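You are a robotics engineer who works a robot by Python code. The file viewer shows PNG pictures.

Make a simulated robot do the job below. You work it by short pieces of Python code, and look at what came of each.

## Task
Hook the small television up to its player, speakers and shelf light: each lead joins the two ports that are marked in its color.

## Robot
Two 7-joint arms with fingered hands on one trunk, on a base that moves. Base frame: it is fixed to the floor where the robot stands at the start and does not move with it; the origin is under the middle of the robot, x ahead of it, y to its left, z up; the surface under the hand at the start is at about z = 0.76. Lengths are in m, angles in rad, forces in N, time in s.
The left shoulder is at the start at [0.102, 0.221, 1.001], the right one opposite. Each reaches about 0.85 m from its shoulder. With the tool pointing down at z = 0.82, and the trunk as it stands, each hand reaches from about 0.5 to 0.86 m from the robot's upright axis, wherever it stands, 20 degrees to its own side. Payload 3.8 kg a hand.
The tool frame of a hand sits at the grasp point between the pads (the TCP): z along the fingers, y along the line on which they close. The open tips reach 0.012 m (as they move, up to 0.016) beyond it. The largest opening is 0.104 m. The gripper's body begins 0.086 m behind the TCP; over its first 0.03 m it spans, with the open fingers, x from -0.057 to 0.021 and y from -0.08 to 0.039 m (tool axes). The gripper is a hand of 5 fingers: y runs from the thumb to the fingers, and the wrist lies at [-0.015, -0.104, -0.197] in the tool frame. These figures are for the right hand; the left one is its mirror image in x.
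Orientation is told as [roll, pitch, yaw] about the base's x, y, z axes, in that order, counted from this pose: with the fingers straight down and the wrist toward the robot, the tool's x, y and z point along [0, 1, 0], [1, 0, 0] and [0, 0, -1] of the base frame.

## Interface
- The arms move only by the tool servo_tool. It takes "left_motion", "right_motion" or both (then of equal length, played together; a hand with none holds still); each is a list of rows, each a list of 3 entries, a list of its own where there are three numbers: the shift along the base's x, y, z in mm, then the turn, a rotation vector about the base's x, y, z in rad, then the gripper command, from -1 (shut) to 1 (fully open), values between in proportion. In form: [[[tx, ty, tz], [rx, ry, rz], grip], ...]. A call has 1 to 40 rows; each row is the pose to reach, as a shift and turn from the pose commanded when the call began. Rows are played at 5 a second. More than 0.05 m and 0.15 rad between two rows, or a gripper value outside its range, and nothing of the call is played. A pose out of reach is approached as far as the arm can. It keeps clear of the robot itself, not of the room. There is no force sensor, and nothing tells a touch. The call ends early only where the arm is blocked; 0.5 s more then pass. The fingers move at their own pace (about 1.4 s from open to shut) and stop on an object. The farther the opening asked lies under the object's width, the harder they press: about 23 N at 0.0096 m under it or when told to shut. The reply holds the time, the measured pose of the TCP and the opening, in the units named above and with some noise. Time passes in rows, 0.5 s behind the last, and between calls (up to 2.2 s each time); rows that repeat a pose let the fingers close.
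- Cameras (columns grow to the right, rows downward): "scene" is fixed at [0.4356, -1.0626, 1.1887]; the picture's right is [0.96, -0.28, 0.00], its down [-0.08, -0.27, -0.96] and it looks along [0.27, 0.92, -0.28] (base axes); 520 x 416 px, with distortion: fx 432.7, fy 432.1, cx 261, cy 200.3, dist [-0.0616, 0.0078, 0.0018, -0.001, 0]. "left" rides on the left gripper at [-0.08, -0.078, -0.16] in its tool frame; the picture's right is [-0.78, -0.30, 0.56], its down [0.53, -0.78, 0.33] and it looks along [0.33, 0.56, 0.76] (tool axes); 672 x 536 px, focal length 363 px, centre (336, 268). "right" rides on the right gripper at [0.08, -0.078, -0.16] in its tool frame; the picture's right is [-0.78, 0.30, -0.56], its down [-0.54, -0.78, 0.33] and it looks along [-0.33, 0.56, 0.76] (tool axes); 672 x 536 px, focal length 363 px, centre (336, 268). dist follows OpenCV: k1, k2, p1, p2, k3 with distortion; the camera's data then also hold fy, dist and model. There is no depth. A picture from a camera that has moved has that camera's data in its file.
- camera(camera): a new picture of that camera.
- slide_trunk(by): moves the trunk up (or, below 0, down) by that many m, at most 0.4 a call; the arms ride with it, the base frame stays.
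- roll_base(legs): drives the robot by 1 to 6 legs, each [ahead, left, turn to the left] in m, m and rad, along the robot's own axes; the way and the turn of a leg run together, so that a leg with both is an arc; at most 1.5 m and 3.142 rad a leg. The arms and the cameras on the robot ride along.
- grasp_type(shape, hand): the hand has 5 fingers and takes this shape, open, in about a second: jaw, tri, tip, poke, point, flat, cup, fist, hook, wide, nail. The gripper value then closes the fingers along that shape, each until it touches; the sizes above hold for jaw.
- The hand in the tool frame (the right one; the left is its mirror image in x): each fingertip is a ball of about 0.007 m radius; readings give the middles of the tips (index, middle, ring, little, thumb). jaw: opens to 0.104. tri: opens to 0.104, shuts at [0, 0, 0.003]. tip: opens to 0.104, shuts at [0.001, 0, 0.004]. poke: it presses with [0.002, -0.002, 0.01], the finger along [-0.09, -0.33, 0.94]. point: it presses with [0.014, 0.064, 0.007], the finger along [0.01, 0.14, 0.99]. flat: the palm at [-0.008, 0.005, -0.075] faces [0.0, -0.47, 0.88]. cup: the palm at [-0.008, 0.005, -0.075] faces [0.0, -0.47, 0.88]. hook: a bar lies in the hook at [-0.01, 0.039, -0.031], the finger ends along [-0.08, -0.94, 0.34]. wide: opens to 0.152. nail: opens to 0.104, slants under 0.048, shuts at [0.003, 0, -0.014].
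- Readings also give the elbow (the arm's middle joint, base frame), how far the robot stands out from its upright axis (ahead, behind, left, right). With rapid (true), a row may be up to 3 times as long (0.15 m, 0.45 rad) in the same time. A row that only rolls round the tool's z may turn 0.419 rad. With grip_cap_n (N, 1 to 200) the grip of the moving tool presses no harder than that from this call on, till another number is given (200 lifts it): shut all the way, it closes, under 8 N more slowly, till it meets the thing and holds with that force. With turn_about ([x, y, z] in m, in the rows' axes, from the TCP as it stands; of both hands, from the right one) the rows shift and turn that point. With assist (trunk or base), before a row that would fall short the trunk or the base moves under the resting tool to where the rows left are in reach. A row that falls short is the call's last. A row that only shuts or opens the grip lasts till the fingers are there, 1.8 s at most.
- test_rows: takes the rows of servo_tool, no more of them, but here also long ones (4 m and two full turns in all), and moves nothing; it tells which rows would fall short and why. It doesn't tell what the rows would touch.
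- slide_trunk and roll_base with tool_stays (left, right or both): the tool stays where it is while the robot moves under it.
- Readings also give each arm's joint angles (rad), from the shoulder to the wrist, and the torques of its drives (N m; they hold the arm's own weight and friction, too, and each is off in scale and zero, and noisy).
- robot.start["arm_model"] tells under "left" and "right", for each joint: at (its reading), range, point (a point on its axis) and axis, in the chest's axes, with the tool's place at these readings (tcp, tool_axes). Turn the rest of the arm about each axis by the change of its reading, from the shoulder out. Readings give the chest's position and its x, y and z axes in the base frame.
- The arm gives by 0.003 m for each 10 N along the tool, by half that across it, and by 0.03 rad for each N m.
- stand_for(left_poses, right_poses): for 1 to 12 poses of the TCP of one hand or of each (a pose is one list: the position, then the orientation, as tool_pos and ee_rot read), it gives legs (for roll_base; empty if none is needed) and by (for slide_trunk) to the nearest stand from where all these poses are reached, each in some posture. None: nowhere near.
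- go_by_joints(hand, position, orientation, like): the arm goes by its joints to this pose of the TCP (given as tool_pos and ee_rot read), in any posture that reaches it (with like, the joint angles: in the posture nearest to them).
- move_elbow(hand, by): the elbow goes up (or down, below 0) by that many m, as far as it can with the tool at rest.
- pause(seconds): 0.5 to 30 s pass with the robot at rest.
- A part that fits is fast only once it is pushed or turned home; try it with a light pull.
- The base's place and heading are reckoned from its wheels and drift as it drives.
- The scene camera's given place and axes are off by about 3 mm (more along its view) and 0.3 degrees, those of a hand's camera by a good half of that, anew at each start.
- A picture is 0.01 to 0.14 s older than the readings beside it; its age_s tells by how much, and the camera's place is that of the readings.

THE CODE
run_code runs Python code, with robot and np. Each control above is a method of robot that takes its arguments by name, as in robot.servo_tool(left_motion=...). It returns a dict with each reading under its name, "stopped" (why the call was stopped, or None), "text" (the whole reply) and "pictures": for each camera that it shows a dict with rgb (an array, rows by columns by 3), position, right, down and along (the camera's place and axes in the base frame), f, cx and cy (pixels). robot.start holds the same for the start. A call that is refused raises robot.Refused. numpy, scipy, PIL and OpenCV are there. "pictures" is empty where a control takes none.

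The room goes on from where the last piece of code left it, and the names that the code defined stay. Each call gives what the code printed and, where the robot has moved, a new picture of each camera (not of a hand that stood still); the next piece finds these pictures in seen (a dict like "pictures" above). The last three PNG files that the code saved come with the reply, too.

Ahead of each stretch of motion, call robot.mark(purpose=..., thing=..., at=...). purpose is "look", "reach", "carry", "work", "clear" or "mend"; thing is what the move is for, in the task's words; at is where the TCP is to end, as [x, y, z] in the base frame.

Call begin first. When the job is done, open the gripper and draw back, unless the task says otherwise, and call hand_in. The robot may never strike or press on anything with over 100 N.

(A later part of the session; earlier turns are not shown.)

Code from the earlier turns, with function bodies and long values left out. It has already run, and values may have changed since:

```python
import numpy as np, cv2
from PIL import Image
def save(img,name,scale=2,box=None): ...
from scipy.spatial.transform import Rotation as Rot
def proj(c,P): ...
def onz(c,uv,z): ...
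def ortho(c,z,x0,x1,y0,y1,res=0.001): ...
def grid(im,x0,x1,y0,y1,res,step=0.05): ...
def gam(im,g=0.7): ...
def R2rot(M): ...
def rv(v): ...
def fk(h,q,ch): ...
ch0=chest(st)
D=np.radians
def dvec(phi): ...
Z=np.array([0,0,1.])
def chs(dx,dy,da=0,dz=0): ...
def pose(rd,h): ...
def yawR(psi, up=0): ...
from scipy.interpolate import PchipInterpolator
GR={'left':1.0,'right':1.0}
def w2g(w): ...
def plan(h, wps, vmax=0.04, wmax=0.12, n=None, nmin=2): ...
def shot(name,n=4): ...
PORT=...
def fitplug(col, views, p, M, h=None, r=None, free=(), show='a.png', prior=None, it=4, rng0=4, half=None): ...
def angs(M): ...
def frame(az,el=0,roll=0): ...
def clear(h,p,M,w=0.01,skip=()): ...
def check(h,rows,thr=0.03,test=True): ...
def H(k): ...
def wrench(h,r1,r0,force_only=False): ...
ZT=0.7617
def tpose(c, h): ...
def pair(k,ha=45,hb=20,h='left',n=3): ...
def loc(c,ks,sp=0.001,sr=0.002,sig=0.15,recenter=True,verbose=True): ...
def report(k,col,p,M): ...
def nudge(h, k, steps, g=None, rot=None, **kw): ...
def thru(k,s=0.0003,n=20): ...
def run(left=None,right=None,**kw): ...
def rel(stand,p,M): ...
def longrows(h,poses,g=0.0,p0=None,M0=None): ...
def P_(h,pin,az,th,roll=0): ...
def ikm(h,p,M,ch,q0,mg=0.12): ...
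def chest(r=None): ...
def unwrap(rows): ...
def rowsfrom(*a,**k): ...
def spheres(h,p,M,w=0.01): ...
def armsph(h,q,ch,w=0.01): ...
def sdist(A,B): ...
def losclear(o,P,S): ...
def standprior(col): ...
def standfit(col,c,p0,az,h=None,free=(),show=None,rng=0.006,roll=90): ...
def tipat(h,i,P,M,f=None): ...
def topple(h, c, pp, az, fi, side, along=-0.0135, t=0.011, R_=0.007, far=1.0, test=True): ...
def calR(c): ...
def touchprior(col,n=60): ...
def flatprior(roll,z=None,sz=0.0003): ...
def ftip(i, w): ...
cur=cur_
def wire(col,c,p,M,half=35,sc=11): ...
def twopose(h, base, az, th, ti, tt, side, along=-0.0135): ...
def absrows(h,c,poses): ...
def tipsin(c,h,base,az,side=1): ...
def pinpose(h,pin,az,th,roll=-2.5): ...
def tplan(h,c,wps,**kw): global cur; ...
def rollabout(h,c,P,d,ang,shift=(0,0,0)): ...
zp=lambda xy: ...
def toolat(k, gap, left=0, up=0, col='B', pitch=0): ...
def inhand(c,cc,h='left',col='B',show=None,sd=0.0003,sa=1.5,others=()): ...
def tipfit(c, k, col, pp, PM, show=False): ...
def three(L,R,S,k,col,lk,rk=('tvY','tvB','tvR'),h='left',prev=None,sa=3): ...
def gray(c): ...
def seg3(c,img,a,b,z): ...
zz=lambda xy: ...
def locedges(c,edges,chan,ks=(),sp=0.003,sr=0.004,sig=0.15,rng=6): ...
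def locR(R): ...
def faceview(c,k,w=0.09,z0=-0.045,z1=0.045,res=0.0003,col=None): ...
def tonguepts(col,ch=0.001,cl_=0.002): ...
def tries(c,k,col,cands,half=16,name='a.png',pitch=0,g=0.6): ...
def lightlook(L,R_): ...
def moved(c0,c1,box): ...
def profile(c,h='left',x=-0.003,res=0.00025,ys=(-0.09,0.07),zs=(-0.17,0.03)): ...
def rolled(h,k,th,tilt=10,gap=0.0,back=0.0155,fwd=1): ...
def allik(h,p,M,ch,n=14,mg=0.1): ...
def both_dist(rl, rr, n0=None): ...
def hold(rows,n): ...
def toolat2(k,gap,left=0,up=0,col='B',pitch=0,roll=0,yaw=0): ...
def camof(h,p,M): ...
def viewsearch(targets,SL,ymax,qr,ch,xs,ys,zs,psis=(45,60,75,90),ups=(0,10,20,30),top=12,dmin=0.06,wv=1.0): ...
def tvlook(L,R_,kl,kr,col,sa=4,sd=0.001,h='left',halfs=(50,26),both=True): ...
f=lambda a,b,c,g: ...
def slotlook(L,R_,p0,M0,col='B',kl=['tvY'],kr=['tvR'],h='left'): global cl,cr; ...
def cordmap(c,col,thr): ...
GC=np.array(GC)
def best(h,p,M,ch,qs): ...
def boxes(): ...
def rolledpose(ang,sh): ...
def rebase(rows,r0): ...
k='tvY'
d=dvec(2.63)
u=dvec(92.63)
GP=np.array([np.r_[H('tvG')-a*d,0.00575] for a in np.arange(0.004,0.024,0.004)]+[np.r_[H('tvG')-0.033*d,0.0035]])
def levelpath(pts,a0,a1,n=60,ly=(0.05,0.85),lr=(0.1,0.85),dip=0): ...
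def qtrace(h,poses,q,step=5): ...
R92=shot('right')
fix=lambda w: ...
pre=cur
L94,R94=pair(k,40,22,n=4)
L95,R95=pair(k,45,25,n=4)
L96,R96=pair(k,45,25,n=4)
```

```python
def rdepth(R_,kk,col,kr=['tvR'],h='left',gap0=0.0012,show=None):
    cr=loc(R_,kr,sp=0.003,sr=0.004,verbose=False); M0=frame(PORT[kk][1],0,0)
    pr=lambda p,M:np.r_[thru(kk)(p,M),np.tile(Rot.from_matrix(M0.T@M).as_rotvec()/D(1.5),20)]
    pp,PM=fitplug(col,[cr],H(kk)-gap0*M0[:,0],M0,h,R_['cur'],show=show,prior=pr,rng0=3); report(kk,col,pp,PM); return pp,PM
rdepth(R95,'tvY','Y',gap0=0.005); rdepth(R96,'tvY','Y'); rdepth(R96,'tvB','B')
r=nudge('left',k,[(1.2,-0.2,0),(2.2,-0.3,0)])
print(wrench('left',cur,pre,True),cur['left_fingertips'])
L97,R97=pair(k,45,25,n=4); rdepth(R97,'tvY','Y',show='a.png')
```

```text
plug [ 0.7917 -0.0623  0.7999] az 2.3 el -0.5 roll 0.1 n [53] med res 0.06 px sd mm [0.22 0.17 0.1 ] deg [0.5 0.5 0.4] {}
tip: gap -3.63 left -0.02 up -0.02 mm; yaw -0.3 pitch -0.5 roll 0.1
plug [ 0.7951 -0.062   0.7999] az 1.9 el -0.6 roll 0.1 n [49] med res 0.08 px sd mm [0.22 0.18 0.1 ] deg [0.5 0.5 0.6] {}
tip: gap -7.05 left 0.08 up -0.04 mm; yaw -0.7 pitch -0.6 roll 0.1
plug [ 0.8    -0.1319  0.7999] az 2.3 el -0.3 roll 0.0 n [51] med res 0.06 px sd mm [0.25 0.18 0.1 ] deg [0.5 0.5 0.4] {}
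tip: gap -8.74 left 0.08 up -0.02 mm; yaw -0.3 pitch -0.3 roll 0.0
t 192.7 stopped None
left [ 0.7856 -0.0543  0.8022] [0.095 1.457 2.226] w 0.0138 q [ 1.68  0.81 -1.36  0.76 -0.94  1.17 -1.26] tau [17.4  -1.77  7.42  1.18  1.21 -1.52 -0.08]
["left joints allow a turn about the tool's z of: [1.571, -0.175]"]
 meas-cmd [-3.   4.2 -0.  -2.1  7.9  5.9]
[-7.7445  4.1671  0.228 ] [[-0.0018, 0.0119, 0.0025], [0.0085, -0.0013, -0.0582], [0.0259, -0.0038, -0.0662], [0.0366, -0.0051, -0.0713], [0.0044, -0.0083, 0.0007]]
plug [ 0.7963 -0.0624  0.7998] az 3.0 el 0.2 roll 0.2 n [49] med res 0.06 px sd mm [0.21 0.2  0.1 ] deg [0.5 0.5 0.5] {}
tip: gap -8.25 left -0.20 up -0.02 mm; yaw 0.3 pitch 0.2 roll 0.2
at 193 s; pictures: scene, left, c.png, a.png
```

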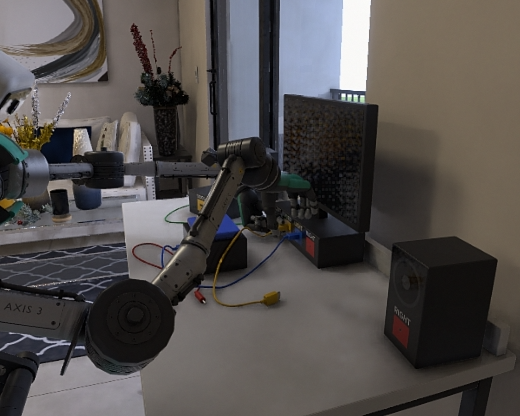

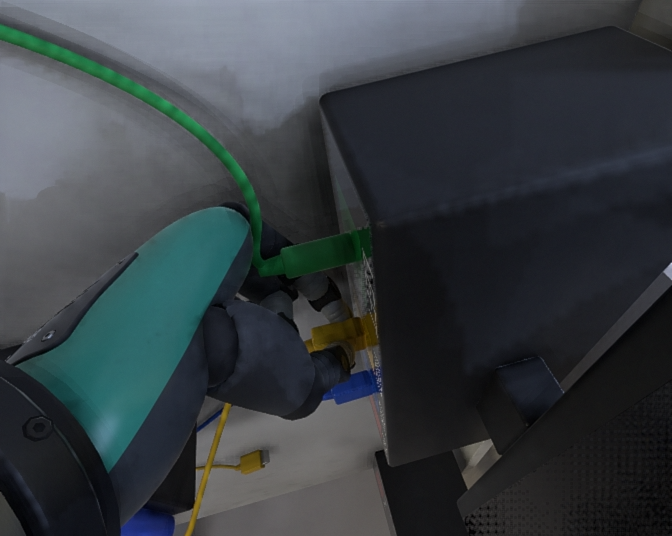

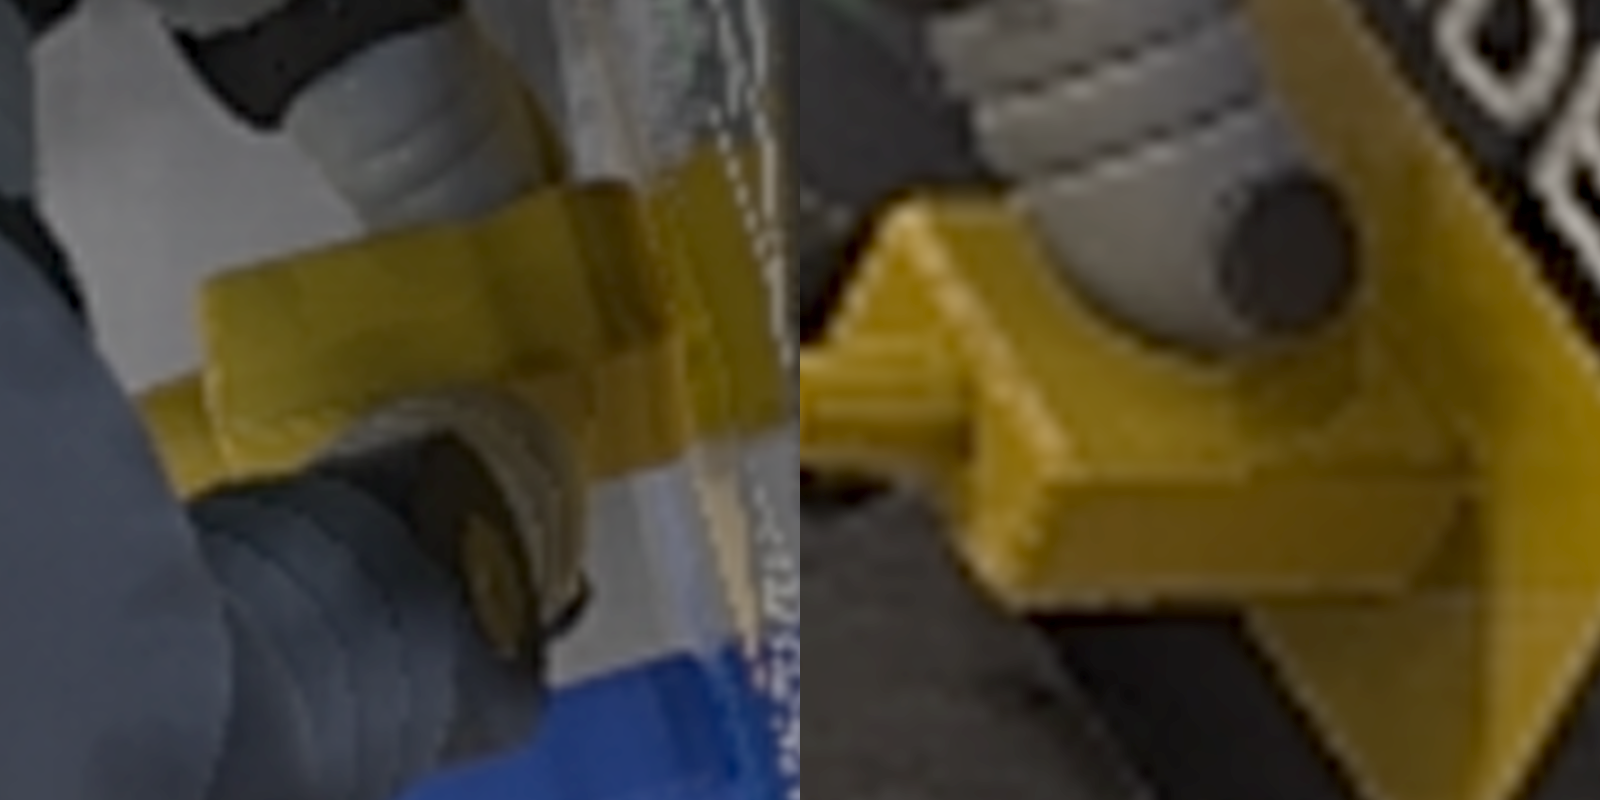

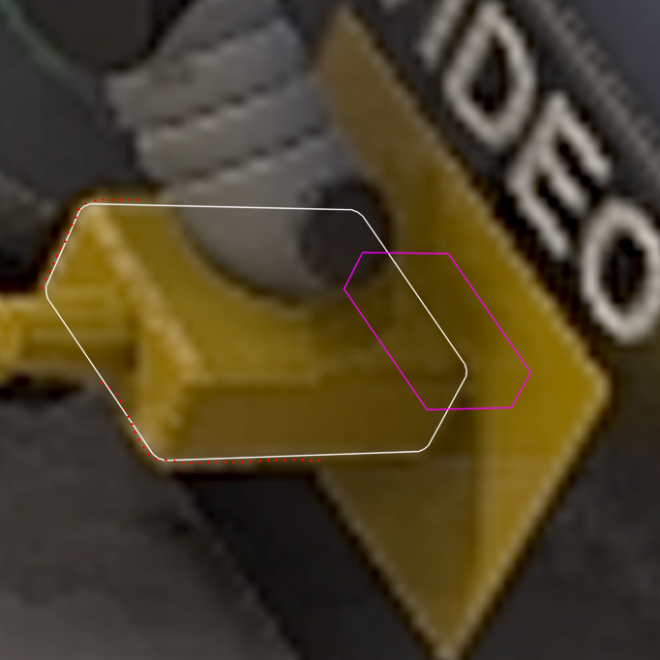

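```python
def topview(c,kk,z,name=None,a=(-0.006,0.045),l=0.018,res=0.0001):
    d=dvec(PORT[kk][1]); u=dvec(PORT[kk][1]+90); A_,L_=np.meshgrid(np.arange(a[1],a[0],-res),np.arange(l,-l,-res))
    uv=proj(c,H(kk)+Z*z-A_[...,None]*d+L_[...,None]*u).astype(np.float32); im=gam(cv2.remap(c['rgb'],uv[...,0],uv[...,1],cv2.INTER_CUBIC),0.6).copy()
    g=im.astype(float).sum(2)[int((l-0.007)/res):int((l+0.007)/res)].mean(0); aa=np.arange(a[1],a[0],-res)*1000; m=(aa>23)&(aa<33)
    for x in(0,0.0272): im[::5,int((a[1]-x)/res)]=(255,0,0)
    return im,aa[m][g[m].argmax()]
R97=shot('right',8); cr=loc(R97,['tvR'],sp=0.003,sr=0.004)
out=[]
for kk in('tvY','tvB'):
    im,a_=topview(cr,kk,0.005); print(kk,'rear highlight at %.2f mm'%a_); out.append(im)
Image.fromarray(cv2.resize(np.vstack(out),None,fx=1.5,fy=1.5)).save('a.png')
save(gam(L97['rgb'],0.6),'b.png',8,(290,215,400,415))
for RR in(R96,R95): print(topview(loc(RR,['tvR'],sp=0.003,sr=0.004,verbose=False),'tvY',0.005)[1])
```

```text
right dv [-0.4  0.8 -1.3 -0.2  0.1  1.9] res [ 0.03 -0.01  0.07 -0.01 -0.   -0.03 -0.03 -0.03] e [np.float64(0.02)]
tvY rear highlight at 27.20 mm
tvB rear highlight at 26.10 mm
27.799999999999507
31.299999999999606
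at 193 s; pictures: a.png, b.png
```

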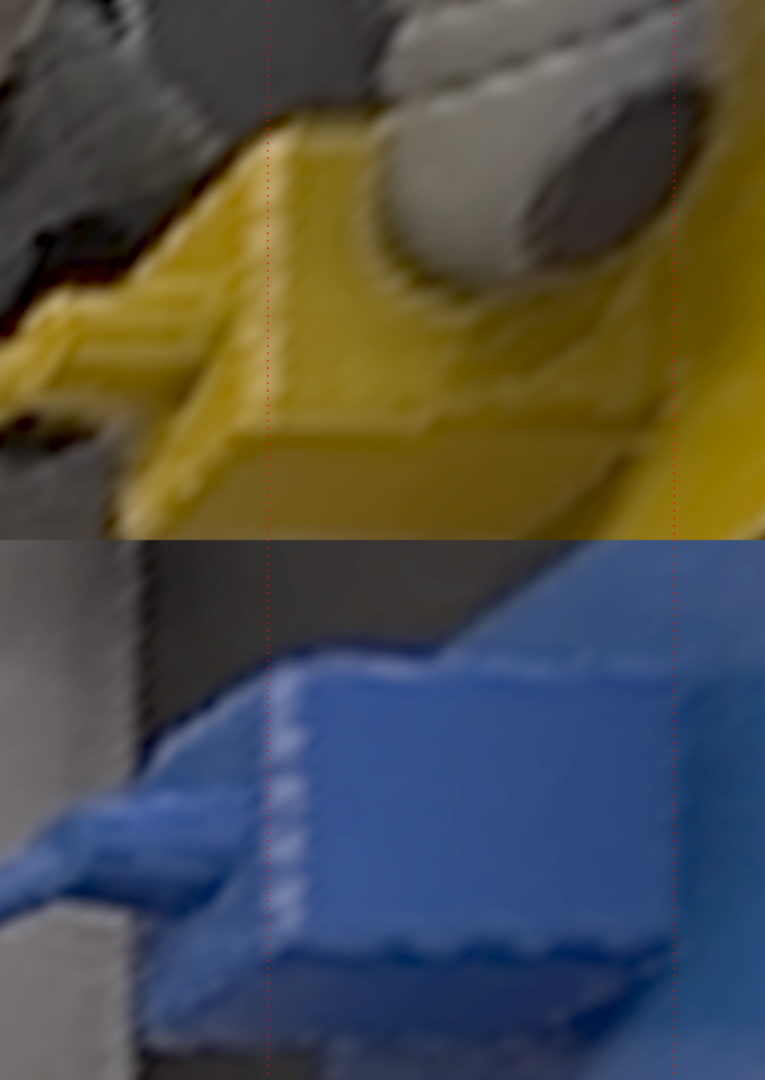

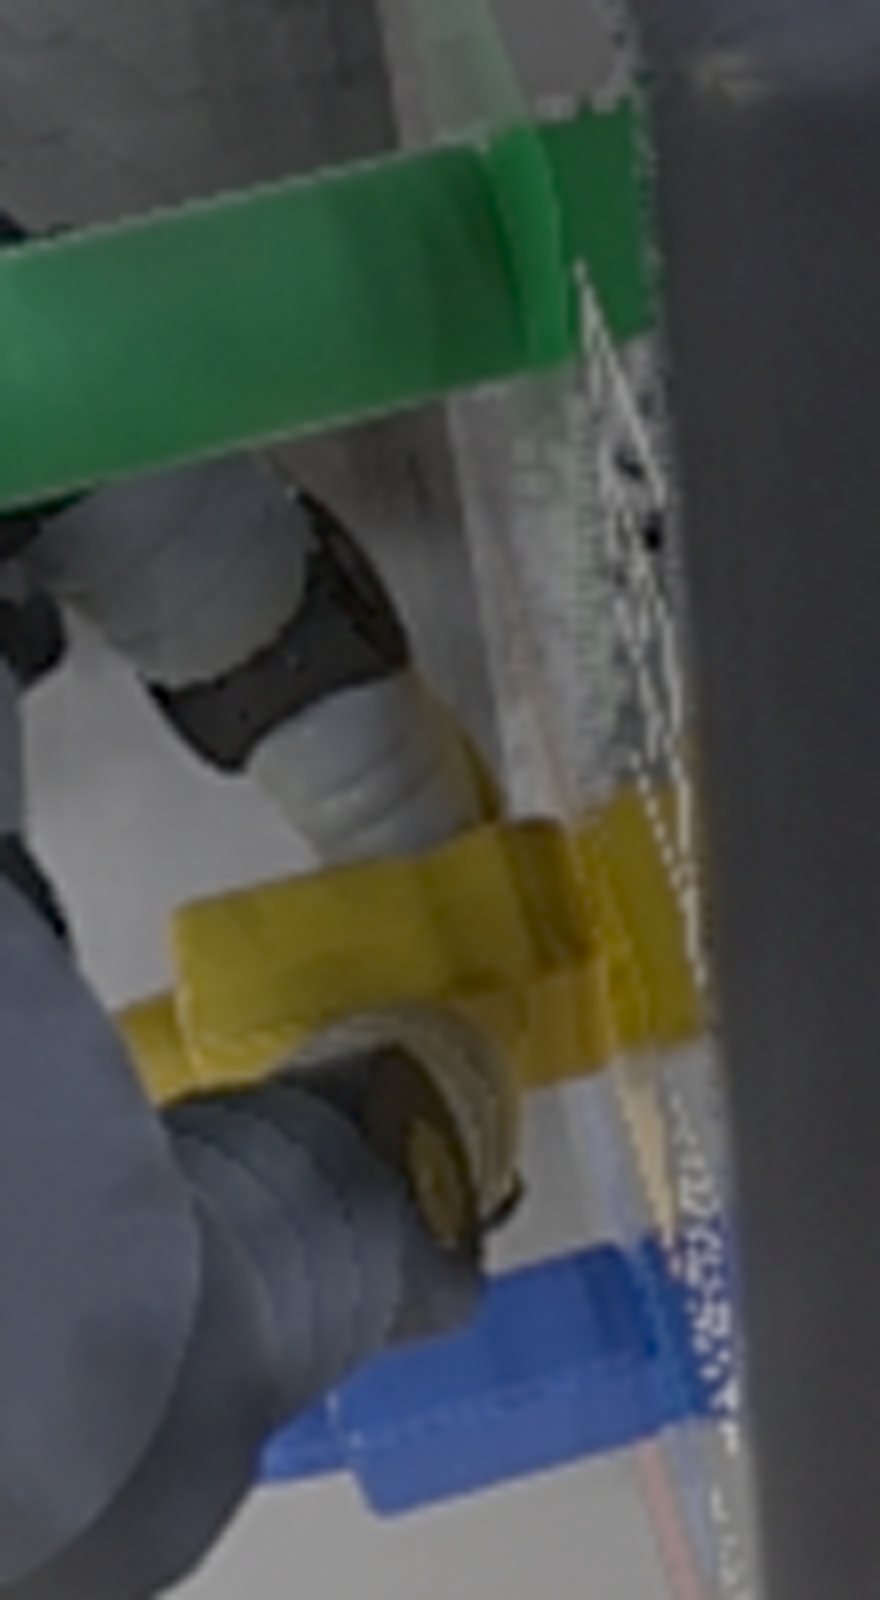

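```python
r=run(left=[[[0,0,0],[0,0,0],-1]],grip_cap_n=23)
r=nudge('left',k,[(1.6,-0.6,0),(3.2,-1.0,0)])
print(wrench('left',cur,pre,True),cur['left_fingertips'])
L98,R98=pair(k,45,25,n=7); rdepth(R98,'tvY','Y'); print(topview(loc(R98,['tvR'],sp=0.003,sr=0.004,verbose=False),'tvY',0.005)[1])
```

```text
t 193.2 stopped None
left [ 0.7859 -0.0541  0.8023] [0.078 1.457 2.21 ] w 0.0128 q [ 1.68  0.81 -1.36  0.76 -0.94  1.16 -1.26] tau [16.99 -0.91  7.38  1.74  1.28 -1.24 -0.07]
["left joints allow a turn about the tool's z of: [1.571, -0.175]"]
 meas-cmd [-2.7  4.4  0.1 -0.9  6.4  6.8]
t 193.9 stopped None
left [ 0.7864 -0.0528  0.8016] [0.098 1.456 2.231] w 0.012 q [ 1.68  0.79 -1.36  0.73 -0.94  1.18 -1.27] tau [17.88 -2.96  7.35  2.22  1.3  -2.17 -0.05]
["left joints allow a turn about the tool's z of: [1.571, -0.175]"]
 meas-cmd [-5.5  6.5 -0.6 -1.5  8.8  8. ]
[-12.2685   6.121    1.5155] [[-0.0007, 0.012, 0.0024], [0.0085, -0.0013, -0.0582], [0.0259, -0.0038, -0.0662], [0.0366, -0.0051, -0.0713], [0.0061, -0.0072, 0.0006]]
plug [ 0.7963 -0.0625  0.7998] az 3.1 el 0.4 roll 0.2 n [46] med res 0.08 px sd mm [0.23 0.23 0.1 ] deg [0.5 0.5 0.5] {}
tip: gap -8.23 left -0.29 up -0.00 mm; yaw 0.5 pitch 0.4 roll 0.2
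27.499999999999496
at 194 s; pictures: scene, c.png
```

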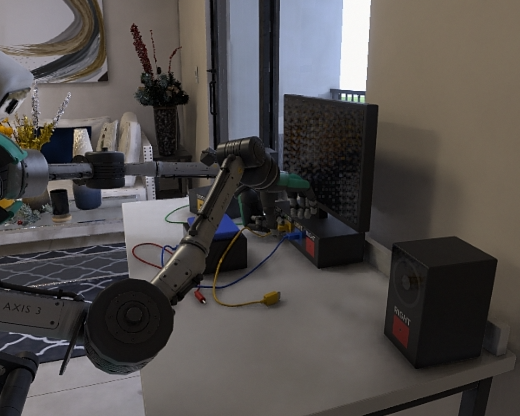

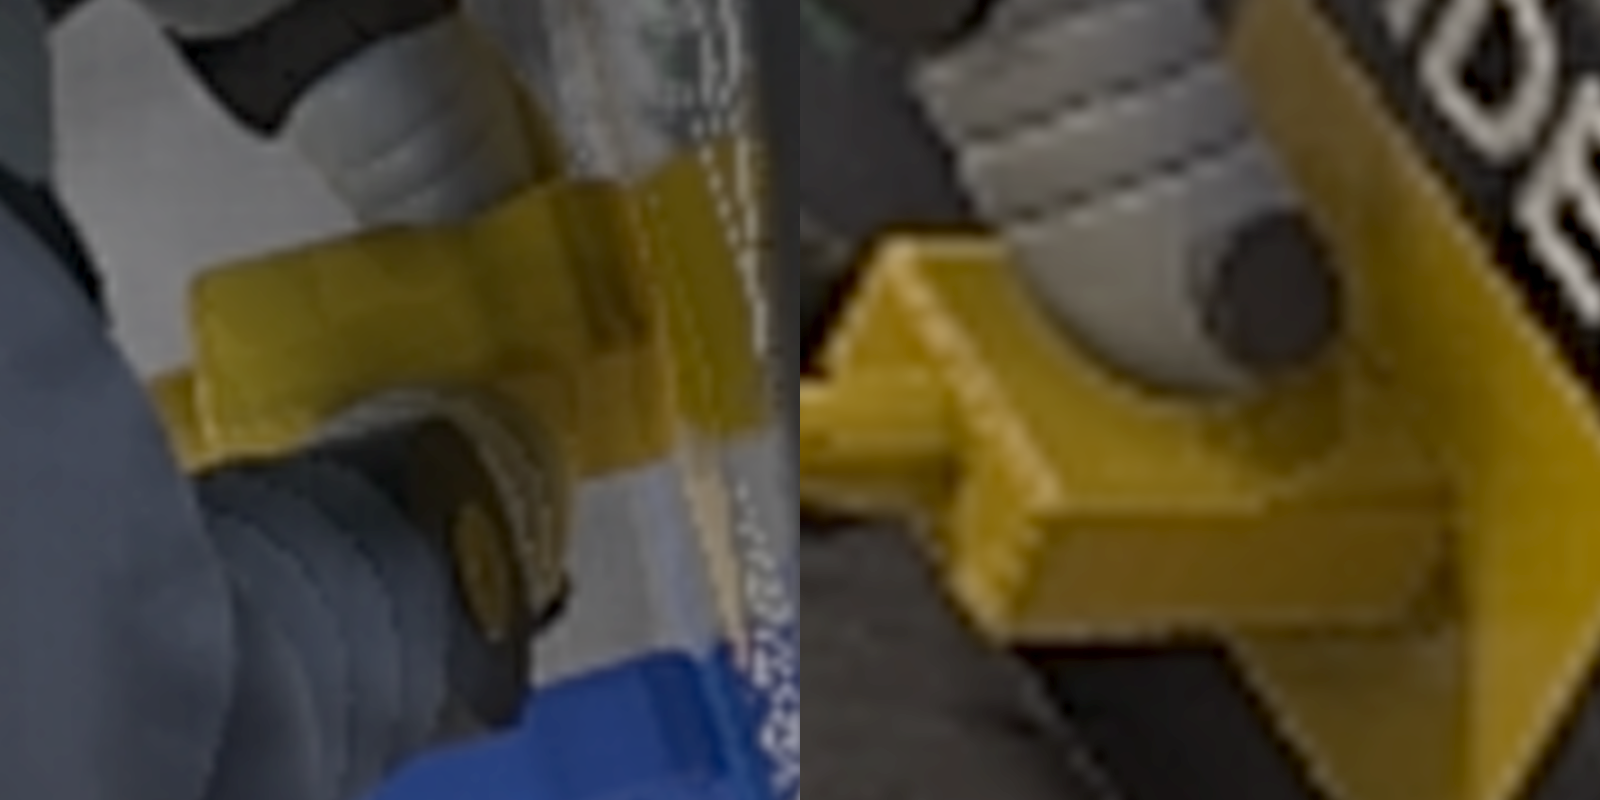

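```python
robot.mark(purpose='work',thing='yellow lead plug in the TV: light pull',at=[0.781,-0.054,0.802])
r=nudge('left',k,[(-3.5,1.5,0),(-7,3,0),(-9.5,3.5,0)])
print(wrench('left',cur,pre,True),cur['left_fingertips'])
L99,R99=pair(k,45,25,n=7); rdepth(R99,'tvY','Y'); print(topview(loc(R99,['tvR'],sp=0.003,sr=0.004,verbose=False),'tvY',0.005)[1])
```

```text
t 194.8 stopped None
left [ 0.7834 -0.054   0.8028] [0.075 1.458 2.208] w 0.011 q [ 1.68  0.83 -1.36  0.79 -0.94  1.15 -1.25] tau [15.59 -0.56  7.09  2.06  1.23  1.03 -0.38]
["left joints allow a turn about the tool's z of: [1.571, -0.175]"]
 meas-cmd [ 1.2  2.3  0.6 -1.5  5.5  7.8]
[ 6.2782  3.6992 -2.027 ] [[-0.0007, 0.012, 0.0024], [0.0085, -0.0013, -0.0582], [0.0259, -0.0038, -0.0662], [0.0366, -0.0051, -0.0713], [0.0047, -0.0078, 0.0014]]
plug [ 0.7966 -0.0625  0.7998] az 3.1 el 0.3 roll 0.2 n [46] med res 0.06 px sd mm [0.21 0.22 0.1 ] deg [0.5 0.5 0.5] {}
tip: gap -8.52 left -0.24 up -0.00 mm; yaw 0.5 pitch 0.3 roll 0.2
27.199999999999488
at 195 s; pictures: scene, c.png
```

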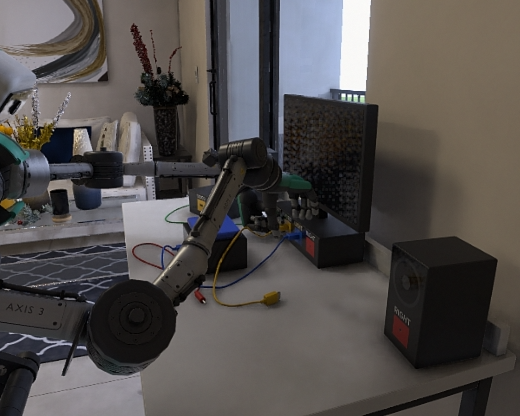

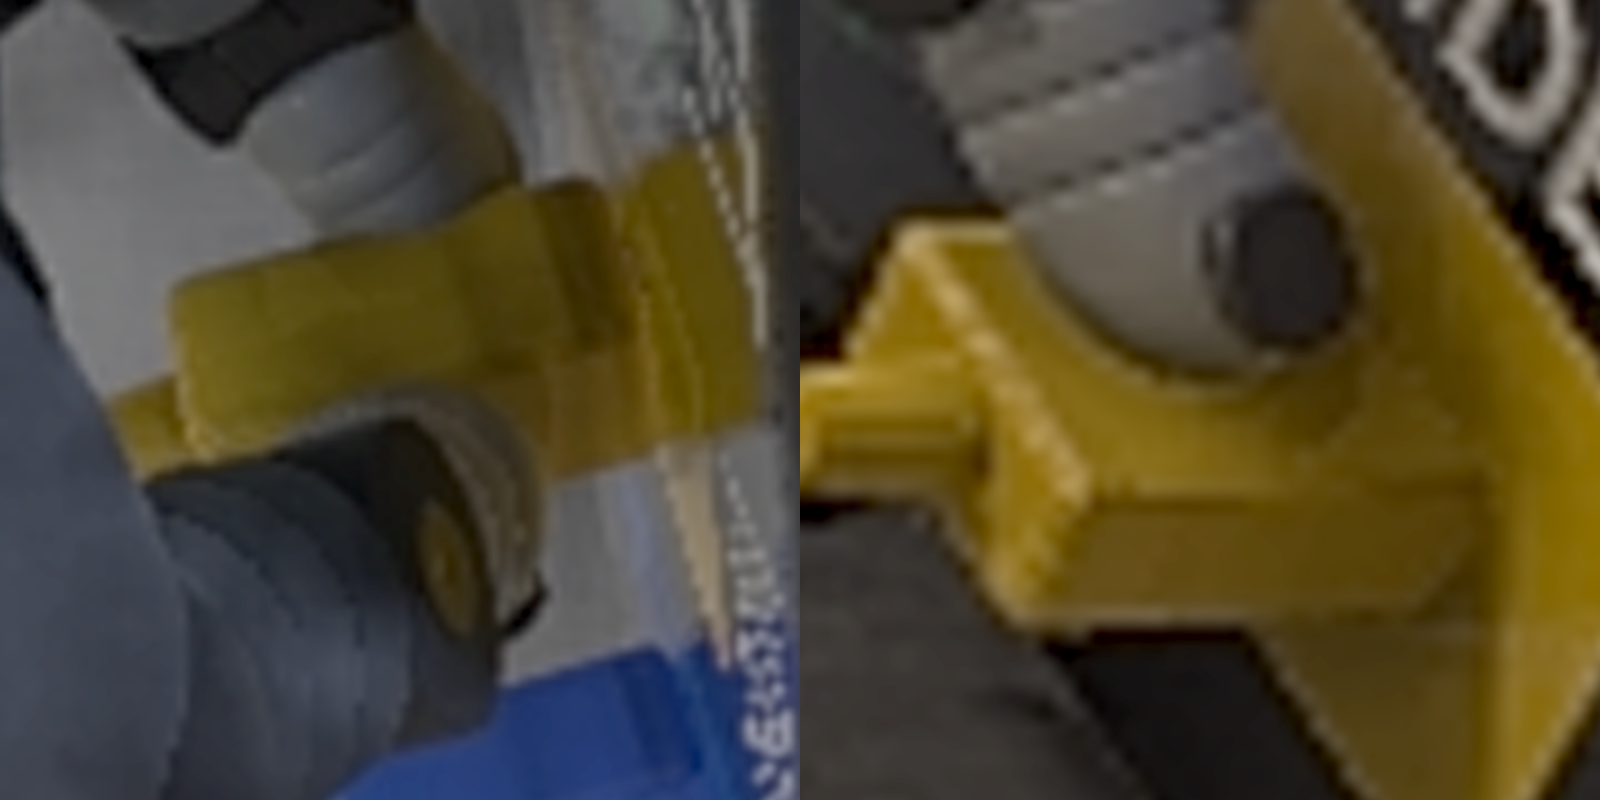

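```python
c92=loc(R92,['tvR'],sp=0.003,sr=0.004); g=onz(c92,(214,213),ZT+0.0095); print(g)
py1,My1=standfit('Y',c92,g,-5,show='a.png',rng=0.004); azy=angs(My1)[0]
ch=chest(); ql=np.array(cur['left_joint angles']); qr=np.array(cur['right_joint angles'])
pk,Mk=pinpose('left',py1-dvec(azy)*0.018+Z*0.0005,azy,33,10); qp,e=ikm('left',pk,Mk,ch,np.array([2.2,0.2,-2.0,1.2,-1.9,1.6,0])); print('pick',e,qp.round(2),fk('left',qp,ch)[2][[3,5]].round(2),{a:(round(float(b[0]),3),b[1]) for a,b in clear('left',pk,Mk,0.022).items() if b[0]<0.05})
p0,M0=tpose(L99,'left')
GCf=np.array([GC[i]+(GC[i+1]-GC[i])*t for i in range(5) for t in(0,0.33,0.66)]+[GC[5]+(GC[5]-GC[3])*t for t in(0.5,1,1.5,2)]); GCf=np.c_[GCf,[0.002]*len(GCf)]
for back,left in((0.03,0.0),(0.04,0.01),(0.05,0.012),(0.05,0.02),(0.06,0.015)):
    res=[]
    for up in np.arange(0,0.06,0.005):
        S_=spheres('left',p0-back*d+left*u+up*Z,M0,0.022); res.append(min(sdist(S_,GCf),sdist(S_,GP)))
    print(back,left,'green %.4f'%min(res),{a:(round(float(b[0]),3),b[1]) for a,b in clear('left',p0-back*d+left*u,M0,0.022).items() if b[0]<0.04})
im=grid(gam(ortho(c92,ZT+0.006,0.48,0.82,-0.5,-0.1,0.0004)),0.48,0.82,-0.5,-0.1,0.0004); Image.fromarray(im).save('b.png')
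```

```text
right dv [-0.3  0.4 -1.1 -0.8  1.   0.5] res [-0.01 -0.03 -0.03 -0.04 -0.   -0.03  0.02 -0.03] e [np.float64(0.02)]
[ 0.6715 -0.3496  0.7712]
plug [ 0.6693 -0.352   0.7712] az 31.7 el -0.0 roll 90.0 n [67] med res 0.01 px sd mm [0.16 0.19 0.06] deg [0.3 0.6 0.2] {}
pick 0.044886895937121744 [ 2.12 -0.28 -2.25  0.94 -1.44  1.89  0.13] [[ 0.41 -0.25  1.04]
 [ 0.59 -0.49  0.92]] {'table': (-0.001, 0)}
0.03 0.0 green -0.0002 {'player': (0.036, 22), 'light': (0.035, 18), 'tvbase': (0.032, 0), 'table': (0.001, 8)}
0.04 0.01 green -0.0031 {'player': (0.034, 22), 'light': (0.032, 14), 'table': (0.001, 8)}
0.05 0.012 green -0.0017 {'player': (0.034, 21), 'light': (0.025, 14), 'table': (0.001, 8)}
0.05 0.02 green -0.0063 {'player': (0.027, 21), 'light': (0.031, 14), 'table': (0.001, 8)}
0.06 0.015 green -0.0010 {'player': (0.031, 21), 'light': (0.021, 14), 'table': (0.001, 8)}
at 195 s; pictures: a.png, b.png
```

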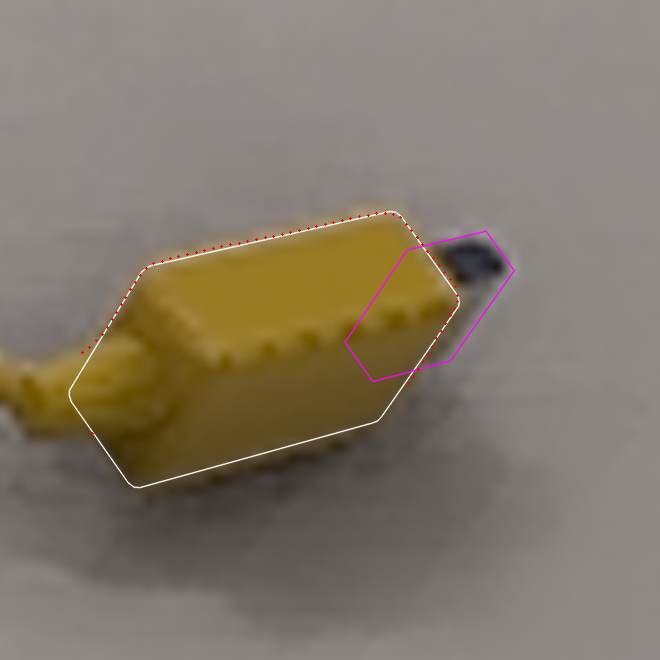

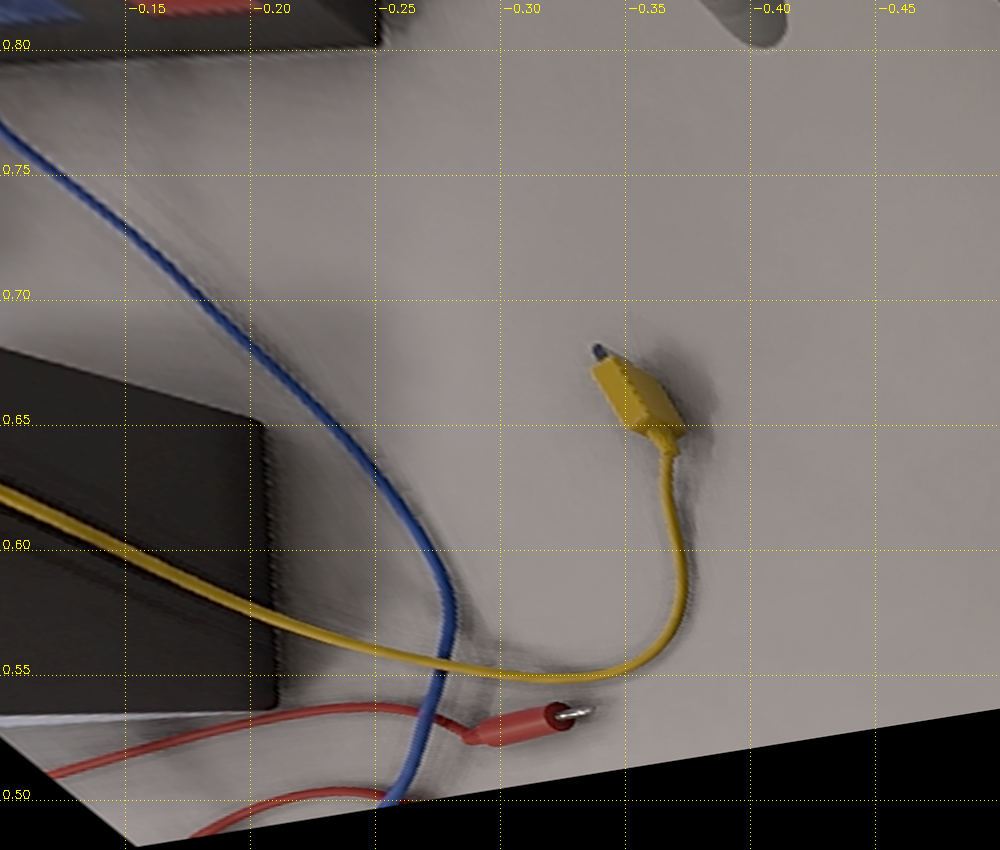

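```python
sdL=[[2.2,0.2,-2.0,1.2,-1.6,1.6,0],[1.8,0.9,-1.6,1.2,-1.0,0.9,-1.1],[2.0,0.3,-1.8,1.7,-2.3,0.8,-1.5]]
T={'y1 30':pinpose('left',py1-dvec(azy)*0.018,azy,30,10),'y1 24':pinpose('left',py1-dvec(azy)*0.018,azy,24,8),'player':rolled('left','player',30,7,0.0,0.017),'player-':rolled('left','player',30,7,0.03,0.017),
   'r1':P_('left',np.array([0.53,-0.305,ZT+0.008]),-77,30),'r2':P_('left',np.array([0.475,-0.30,ZT+0.008]),-92,30),'tvR':P_('left',H('tvR')-0.015*dvec(2.6),2.6,32),'spkR':P_('left',H('spkR')-0.015*dvec(-2.5),-2.5,32)}
for st in[(0.0265,-0.364,0),(0.05,-0.42,0),(0.05,-0.46,0),(0.05,-0.5,0),(0.08,-0.42,0),(0.08,-0.46,0),(0.05,-0.40,-15),(0.05,-0.36,-25),(0.08,-0.5,-10)]:
    c_=chs(st[0],st[1],D(st[2])); print(st,{n:float(best('left',p,M,c_,sdL)[0]) for n,(p,M) in T.items()})
print(ch0, chest())
print(cur['text'])
```

```text
(0.0265, -0.364, 0) {'y1 30': 0.049, 'y1 24': 0.043, 'player': 0.0, 'player-': 0.0, 'r1': 0.0, 'r2': 0.022, 'tvR': 0.0, 'spkR': 0.13}
(0.05, -0.42, 0) {'y1 30': 0.008, 'y1 24': 0.002, 'player': 0.0, 'player-': 0.0, 'r1': 0.021, 'r2': 0.043, 'tvR': 0.0, 'spkR': 0.082}
(0.05, -0.46, 0) {'y1 30': 0.0, 'y1 24': 0.0, 'player': 0.0, 'player-': 0.0, 'r1': 0.02, 'r2': 0.037, 'tvR': 0.0, 'spkR': 0.057}
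(0.05, -0.5, 0) {'y1 30': 0.0, 'y1 24': 0.0, 'player': 0.001, 'player-': 0.0, 'r1': 0.015, 'r2': 0.026, 'tvR': 0.0, 'spkR': 0.032}
(0.08, -0.42, 0) {'y1 30': 0.0, 'y1 24': 0.0, 'player': 0.0, 'player-': 0.0, 'r1': 0.046, 'r2': 0.067, 'tvR': 0.0, 'spkR': 0.069}
(0.08, -0.46, 0) {'y1 30': 0.0, 'y1 24': 0.0, 'player': 0.0, 'player-': 0.0, 'r1': 0.045, 'r2': 0.06, 'tvR': 0.0, 'spkR': 0.042}
(0.05, -0.4, -15) {'y1 30': 0.0, 'y1 24': 0.0, 'player': 0.0, 'player-': 0.0, 'r1': 0.067, 'r2': 0.084, 'tvR': 0.0, 'spkR': 0.023}
(0.05, -0.36, -25) {'y1 30': 0.0, 'y1 24': 0.0, 'player': 0.0, 'player-': 0.0, 'r1': 0.092, 'r2': 0.108, 'tvR': 0.0, 'spkR': 0.01}
(0.08, -0.5, -10) {'y1 30': 0.0, 'y1 24': 0.0, 'player': 0.0, 'player-': 0.0, 'r1': 0.06, 'r2': 0.063, 'tvR': 0.0, 'spkR': 0.0}
(array([0.0636, 0.0004, 1.0133]), array([[ 0.9459,  0.    ,  0.3246],
       [ 0.    ,  1.    , -0.0001],
       [-0.3246,  0.0001,  0.9459]])) (array([ 0.0975, -0.3656,  1.0134]), array([[ 0.9453,  0.003 ,  0.3261],
       [-0.003 ,  1.    , -0.0004],
       [-0.3261, -0.0006,  0.9453]]))
clock: 194.8
left_tool_pos: [0.7834, -0.054, 0.8028]
left_ee_rot: [0.075, 1.458, 2.208]
left_width: 0.011
left_shape: tip
left_fingertips: [[-0.0007, 0.012, 0.0024], [0.0085, -0.0013, -0.0582], [0.0259, -0.0038, -0.0662], [0.0366, -0.0051, -0.0713], [0.0047, -0.0078, 0.0014]]
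left_joint angles: [1.676, 0.829, -1.358, 0.792, -0.944, 1.154, -1.25]
left_joint torques: [15.59, -0.56, 7.09, 2.06, 1.23, 1.03, -0.38]
left_elbow: [0.3451, 0.0508, 0.9573]
right_tool_pos: [0.717, -0.2852, 0.896]
right_ee_rot: [-0.004, -0.262, 0.612]
right_width: 0.0602
right_shape: jaw
right_fingertips: [[0.0065, 0.0368, 0.0043], [-0.0105, 0.0367, 0.0036], [-0.027, 0.0371, 0.0], [-0.0429, 0.0385, -0.0117], [0.0002, -0.0384, 0.0029]]
right_joint angles: [1.489, 0.12, -0.805, 1.4, 0.686, -1.248, 0.283]
right_joint torques: [16.56, -1.46, 7.41, 4.72, -0.19, 0.91, -0.13]
right_elbow: [0.4083, -0.6023, 0.9022]
left joints allow a turn about the tool's z of: [1.571, -0.175]
trunk travel left (down, up): [-0.1, 0.357]
robot x, y, heading: [0.0269, -0.3637, -0.004]
stands out: [0.765, 0.334, 0.523, 0.335]
chest position: [0.0975, -0.3656, 1.0134]
chest axes: [[0.9453, -0.003, -0.3261], [0.003, 1.0, -0.0006], [0.3261, -0.0004, 0.9453]]
at 195 s; pictures: none, as the robot has not moved
```

```python
def asif(st,p,M):
    b=cur['robot x, y, heading']; A=rv(Z*b[2]); q,N=rel(st,p,M); return A@q+[b[0],b[1],0],A@N
def ask(h,st,poses):
    t=robot.test_rows(**{h+'_motion':unwrap(longrows(h,[asif(st,p,M) for p,M in poses],-0.5))})['text'].split('\n')[0]; return t[:260]
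up=lambda pm,z:(pm[0]+Z*z,pm[1])
p0,M0=pose(cur,'left'); mid=(np.array([0.7,-0.1,0.95]),M0)
T['r1 22']=P_('left',np.array([0.53,-0.305,ZT+0.008]),-77,22); T['r2 22']=P_('left',np.array([0.475,-0.30,ZT+0.008]),-92,22)
for st in[(0.04,-0.45,0),(0.02,-0.47,0),(0.0,-0.50,0),(0.0,-0.53,0),(0.02,-0.5,5)]:
    c_=chs(st[0],st[1],D(st[2])); print(st,{n:float(best('left',p,M,c_,sdL)[0]) for n,(p,M) in T.items()})
def poselist(pm): return [float(a) for a in pm[0]]+[float(a) for a in R2rot(pm[1])]
for names in(['y1 30','player'],['y1 30','player','r1','r2','tvR'],['r1','r2','tvR'],['r1','r2','tvR','spkR'],['r2','spkR'],['r1','spkR'],['y1 30','player','r1','tvR']):
    r_=robot.stand_for(left_poses=[poselist(T[n]) for n in names]); print(names,r_['text'].split('\n')[0:3] if r_ else r_)
```

```text
(0.04, -0.45, 0) {'y1 30': 0.0, 'y1 24': 0.0, 'player': 0.0, 'player-': 0.0, 'r1': 0.012, 'r2': 0.031, 'tvR': 0.0, 'spkR': 0.068, 'r1 22': 0.01, 'r2 22': 0.038}
(0.02, -0.47, 0) {'y1 30': 0.0, 'y1 24': 0.0, 'player': 0.0, 'player-': 0.0, 'r1': 0.0, 'r2': 0.012, 'tvR': 0.0, 'spkR': 0.066, 'r1 22': 0.0, 'r2 22': 0.019}
(0.0, -0.5, 0) {'y1 30': 0.0, 'y1 24': 0.0, 'player': 0.02, 'player-': 0.0, 'r1': 0.0, 'r2': 0.0, 'tvR': 0.0, 'spkR': 0.061, 'r1 22': 0.0, 'r2 22': 0.0}
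(0.0, -0.53, 0) {'y1 30': 0.0, 'y1 24': 0.0, 'player': 0.041, 'player-': 0.022, 'r1': 0.0, 'r2': 0.0, 'tvR': 0.0, 'spkR': 0.045, 'r1 22': 0.0, 'r2 22': 0.0}
(0.02, -0.5, 5) {'y1 30': 0.0, 'y1 24': 0.0, 'player': 0.014, 'player-': 0.0, 'r1': 0.0, 'r2': 0.0, 'tvR': 0.0, 'spkR': 0.074, 'r1 22': 0.0, 'r2 22': 0.0}
['y1 30', 'player'] ['legs: [[0.15, 0.0, 0.0], [0.0, 0.0, -0.262]]', 'by: 0.0']
['y1 30', 'player', 'r1', 'r2', 'tvR'] ['legs: [[0.0, 0.0, -0.524]]', 'by: 0.1']
['r1', 'r2', 'tvR'] ['legs: [[0.075, -0.15, 0.0], [0.0, 0.0, -0.262]]', 'by: 0.1']
['r1', 'r2', 'tvR', 'spkR'] ['legs: [[0.0, -0.15, 0.0], [0.0, 0.0, -1.047]]', 'by: 0.0']
['r2', 'spkR'] ['legs: [[0.0, -0.075, 0.0], [0.0, 0.0, -1.047]]', 'by: 0.0']
['r1', 'spkR'] ['legs: [[0.0, -0.15, 0.0], [0.0, 0.0, -1.047]]', 'by: 0.0']
['y1 30', 'player', 'r1', 'tvR'] ['legs: [[0.15, 0.0, 0.0]]', 'by: 0.1']
at 195 s; pictures: scene
```

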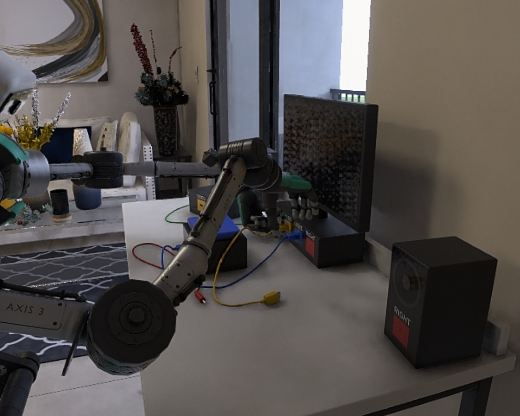

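```python
p0,M0=tpose(L99,'left'); g25=w2g(0.025)
b=np.array(cur['robot x, y, heading']); NEWST=np.array([0.015,-0.475]); shift=np.r_[NEWST-b[:2],0]; print(shift)
mm=lambda a,l,v:p0+(-a*d+l*u+v*Z)/1000
out_=[(mm(-1.5,1,0),M0,g25),(mm(-1.5,1,0),M0,g25),(mm(7,5,0.5),M0,g25),(mm(21,9,1),M0,g25),(mm(37,9,3),M0,g25),(mm(49,8,14),M0,g25)]
pk,Mk=pinpose('left',py1-dvec(azy)*0.018+Z*0.0005,azy,31,9); ph_=pk-Mk[:,2]*0.045
pw=ph_+Z*0.07-shift; p1,M1=out_[-1][:2]
qa,_=ikm('left',p1,M1,ch,ql); qb,e=ikm('left',pw,Mk,ch,np.array([2.2,0.2,-2.0,1.2,-1.5,1.7,0.1])); print(e,qb.round(2))
def slerppath(pts,Ma,Mb,n=50,lag=(0.1,0.95)):
    pts=np.array(pts); s=np.r_[0,np.cumsum(np.linalg.norm(np.diff(pts,axis=0),axis=1))]; f=PchipInterpolator(s/s[-1],pts); w=Rot.from_matrix(Mb@Ma.T).as_rotvec()
    return [(f(t),rv(w*np.clip((t-lag[0])/(lag[1]-lag[0]),0,1))@Ma) for t in np.linspace(0,1,n+1)[1:]]
poses=slerppath([p1,p1+[-0.004,0,0.05],[0.715,-0.085,0.915],[0.68,-0.18,0.925],pw],M1,Mk,lag=(0.15,1.0)); qtrace('left',poses,qa,10)
keep=GR['left']; GR['left']=g25; r2=rowsfrom('left',poses,w2g(0.03),vmax=0.035,wmax=0.125,start=(p1,M1)); GR['left']=keep
rl=absrows('left',L99,out_+[(p1+np.array(t)/1000,rv(w)@M1,g) for t,w,g in r2])
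PARK=np.array([0.58,-0.76,0.93])
rr=hold(plan('right',[(np.array([0.65,-0.50,0.93]),yawR(48,15),None),(PARK-shift,yawR(60,15),None)],vmax=0.032),len(rl)-2)
rl2=rebase(rl[2:],rl[1]); check('left',rl,test=False); check('right',rr,test=False); both_dist(rl2,rr)
print(robot.test_rows(left_motion=rl2,right_motion=rr)['text'].split('\n')[:-1])
q,_=ikm('right',PARK-shift,yawR(60,15),ch,qr); print('right elbow after the shift',(fk('right',q,ch)[2][3]+shift).round(2))
```

```text
[-0.0119 -0.1113  0.    ]
0.0022878807015336627 [ 2.46 -0.21 -2.45  1.07 -1.15  1.89 -0.05]
9 0.0 [ 1.75  1.11 -1.29  1.27 -1.14  1.2  -0.92] elbow [0.29 0.1  0.98] {'light': 0.03, 'lighttop': 0.03}
19 0.0 [ 2.03  1.01 -1.44  1.48 -1.5   1.43 -0.49] elbow [0.31 0.09 1.03] {}
29 0.0 [ 2.23  0.75 -1.65  1.53 -1.64  1.69 -0.18] elbow [0.36 0.03 1.07] {}
39 0.0 [ 2.4   0.35 -1.96  1.38 -1.52  1.86 -0.03] elbow [ 0.39 -0.07  1.13] {}
49 0.0 [ 2.41 -0.17 -2.36  1.06 -1.25  1.95 -0.04] elbow [ 0.39 -0.22  1.12] {}
24 rows; clearance {'light': (0.0205, 'part', 14, 'row', 7), 'tvbase': (0.0011, 'part', 0, 'row', 0), 'table': (0.002, 'part', 8, 'row', 1), 'lighttop': (0.0292, 'part', 14, 'row', 8)}
22 rows; clearance {}
arm distance [0.22 0.24 0.27 0.29 0.31 0.34 0.35 0.37 0.38 0.39 0.4  0.41 0.42 0.4  0.37 0.33 0.29 0.25 0.21 0.17 0.13 0.12]
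end q [ 2.41 -0.17 -2.34  1.06 -1.26  1.96 -0.03] [ 1.06  0.91 -0.08  1.71  1.67 -1.59 -0.58]
['every row is in reach', 'left fingertips at the last pose, as now bent (base frame): [[0.64, -0.261, 0.884], [0.617, -0.3, 0.93], [0.603, -0.31, 0.927], [0.592, -0.318, 0.926], [0.644, -0.281, 0.88]]']
right elbow after the shift [ 0.26 -0.93  0.89]
at 195 s; pictures: scene
```

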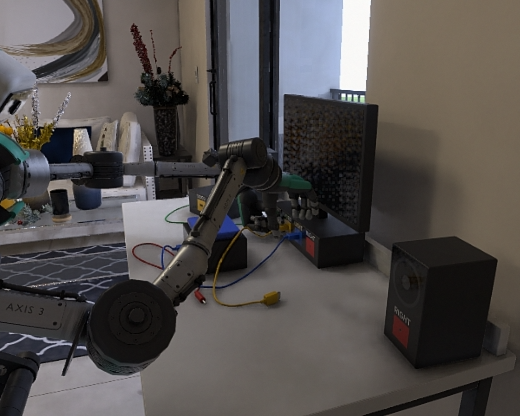

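```python
c_=chs(NEWST[0]+0.004,NEWST[1])
for th in(31,34,37):
    for ro in(6,9):
        p,M=pinpose('left',py1-dvec(azy)*0.018+Z*0.0005,azy,th,ro); q,e=ikm('left',p,M,c_,np.array([2.3,0.0,-2.2,1.2,-1.4,1.6,0]),0.03); print(th,ro,round(e,4),q.round(2),round(float(clear('left',p,M,0.022)['table'][0]),4))
for P,psi in(([0.66,-0.73,0.93],60),([0.68,-0.73,0.93],50),([0.68,-0.75,0.95],50),([0.64,-0.72,0.93],45)):
    q,e=ikm('right',np.array(P)-shift,yawR(psi,15),ch,qr); c2=camof('right',np.array(P),yawR(psi,15))
    ql_,_=ikm('left',pk,Mk,c_,qb)
    print(P,psi,round(e,4),q.round(2),'elbow',(fk('right',q,ch)[2][3]+shift).round(2),'d left %.2f'%sdist(armsph('left',ql_,c_,0.03)[0],armsph('right',q,c_,0.06)[0]),'spkR px',proj(c2,H('spkR')).round(),'tvR',proj(c2,H('tvR')).round(),'y1',proj(c2,py1).round())
```

```text
31 6 0.0 [ 2.16 -0.13 -2.34  1.   -1.41  1.83  0.06] 0.0006
31 9 0.0 [ 2.13 -0.18 -2.37  0.93 -1.41  1.86  0.01] -0.0003
34 6 0.0 [ 2.16 -0.14 -2.34  1.03 -1.45  1.83  0.11] 0.0006
34 9 0.0 [ 2.14 -0.18 -2.37  0.97 -1.44  1.86  0.06] -0.0003
37 6 0.0 [ 2.16 -0.14 -2.34  1.05 -1.48  1.83  0.16] 0.0006
37 9 0.0 [ 2.14 -0.18 -2.37  1.   -1.48  1.86  0.11] -0.0003
[0.66, -0.73, 0.93] 60 0.0 [ 1.36  0.75 -0.36  1.4   1.57 -1.54 -0.66] elbow [ 0.32 -0.89  0.91] d left 0.10 spkR px [323. 252.] tvR [267.  75.] y1 [186. 113.]
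[0.68, -0.73, 0.93] 50 0.0 [ 1.31  0.67 -0.26  1.44  1.36 -1.52 -0.52] elbow [ 0.33 -0.88  0.9 ] d left 0.12 spkR px [285. 231.] tvR [199.  33.] y1 [109.  86.]
[0.68, -0.75, 0.95] 50 0.0 [ 1.38  0.7  -0.27  1.38  1.39 -1.55 -0.55] elbow [ 0.33 -0.88  0.91] d left 0.14 spkR px [270. 227.] tvR [191.  37.] y1 [102.  89.]
[0.64, -0.72, 0.93] 45 0.0 [ 1.15  0.69 -0.13  1.71  1.28 -1.55 -0.34] elbow [ 0.31 -0.88  0.87] d left 0.10 spkR px [300. 229.] tvR [195.  31.] y1 [118.  94.]
at 195 s; pictures: none, as the robot has not moved
```

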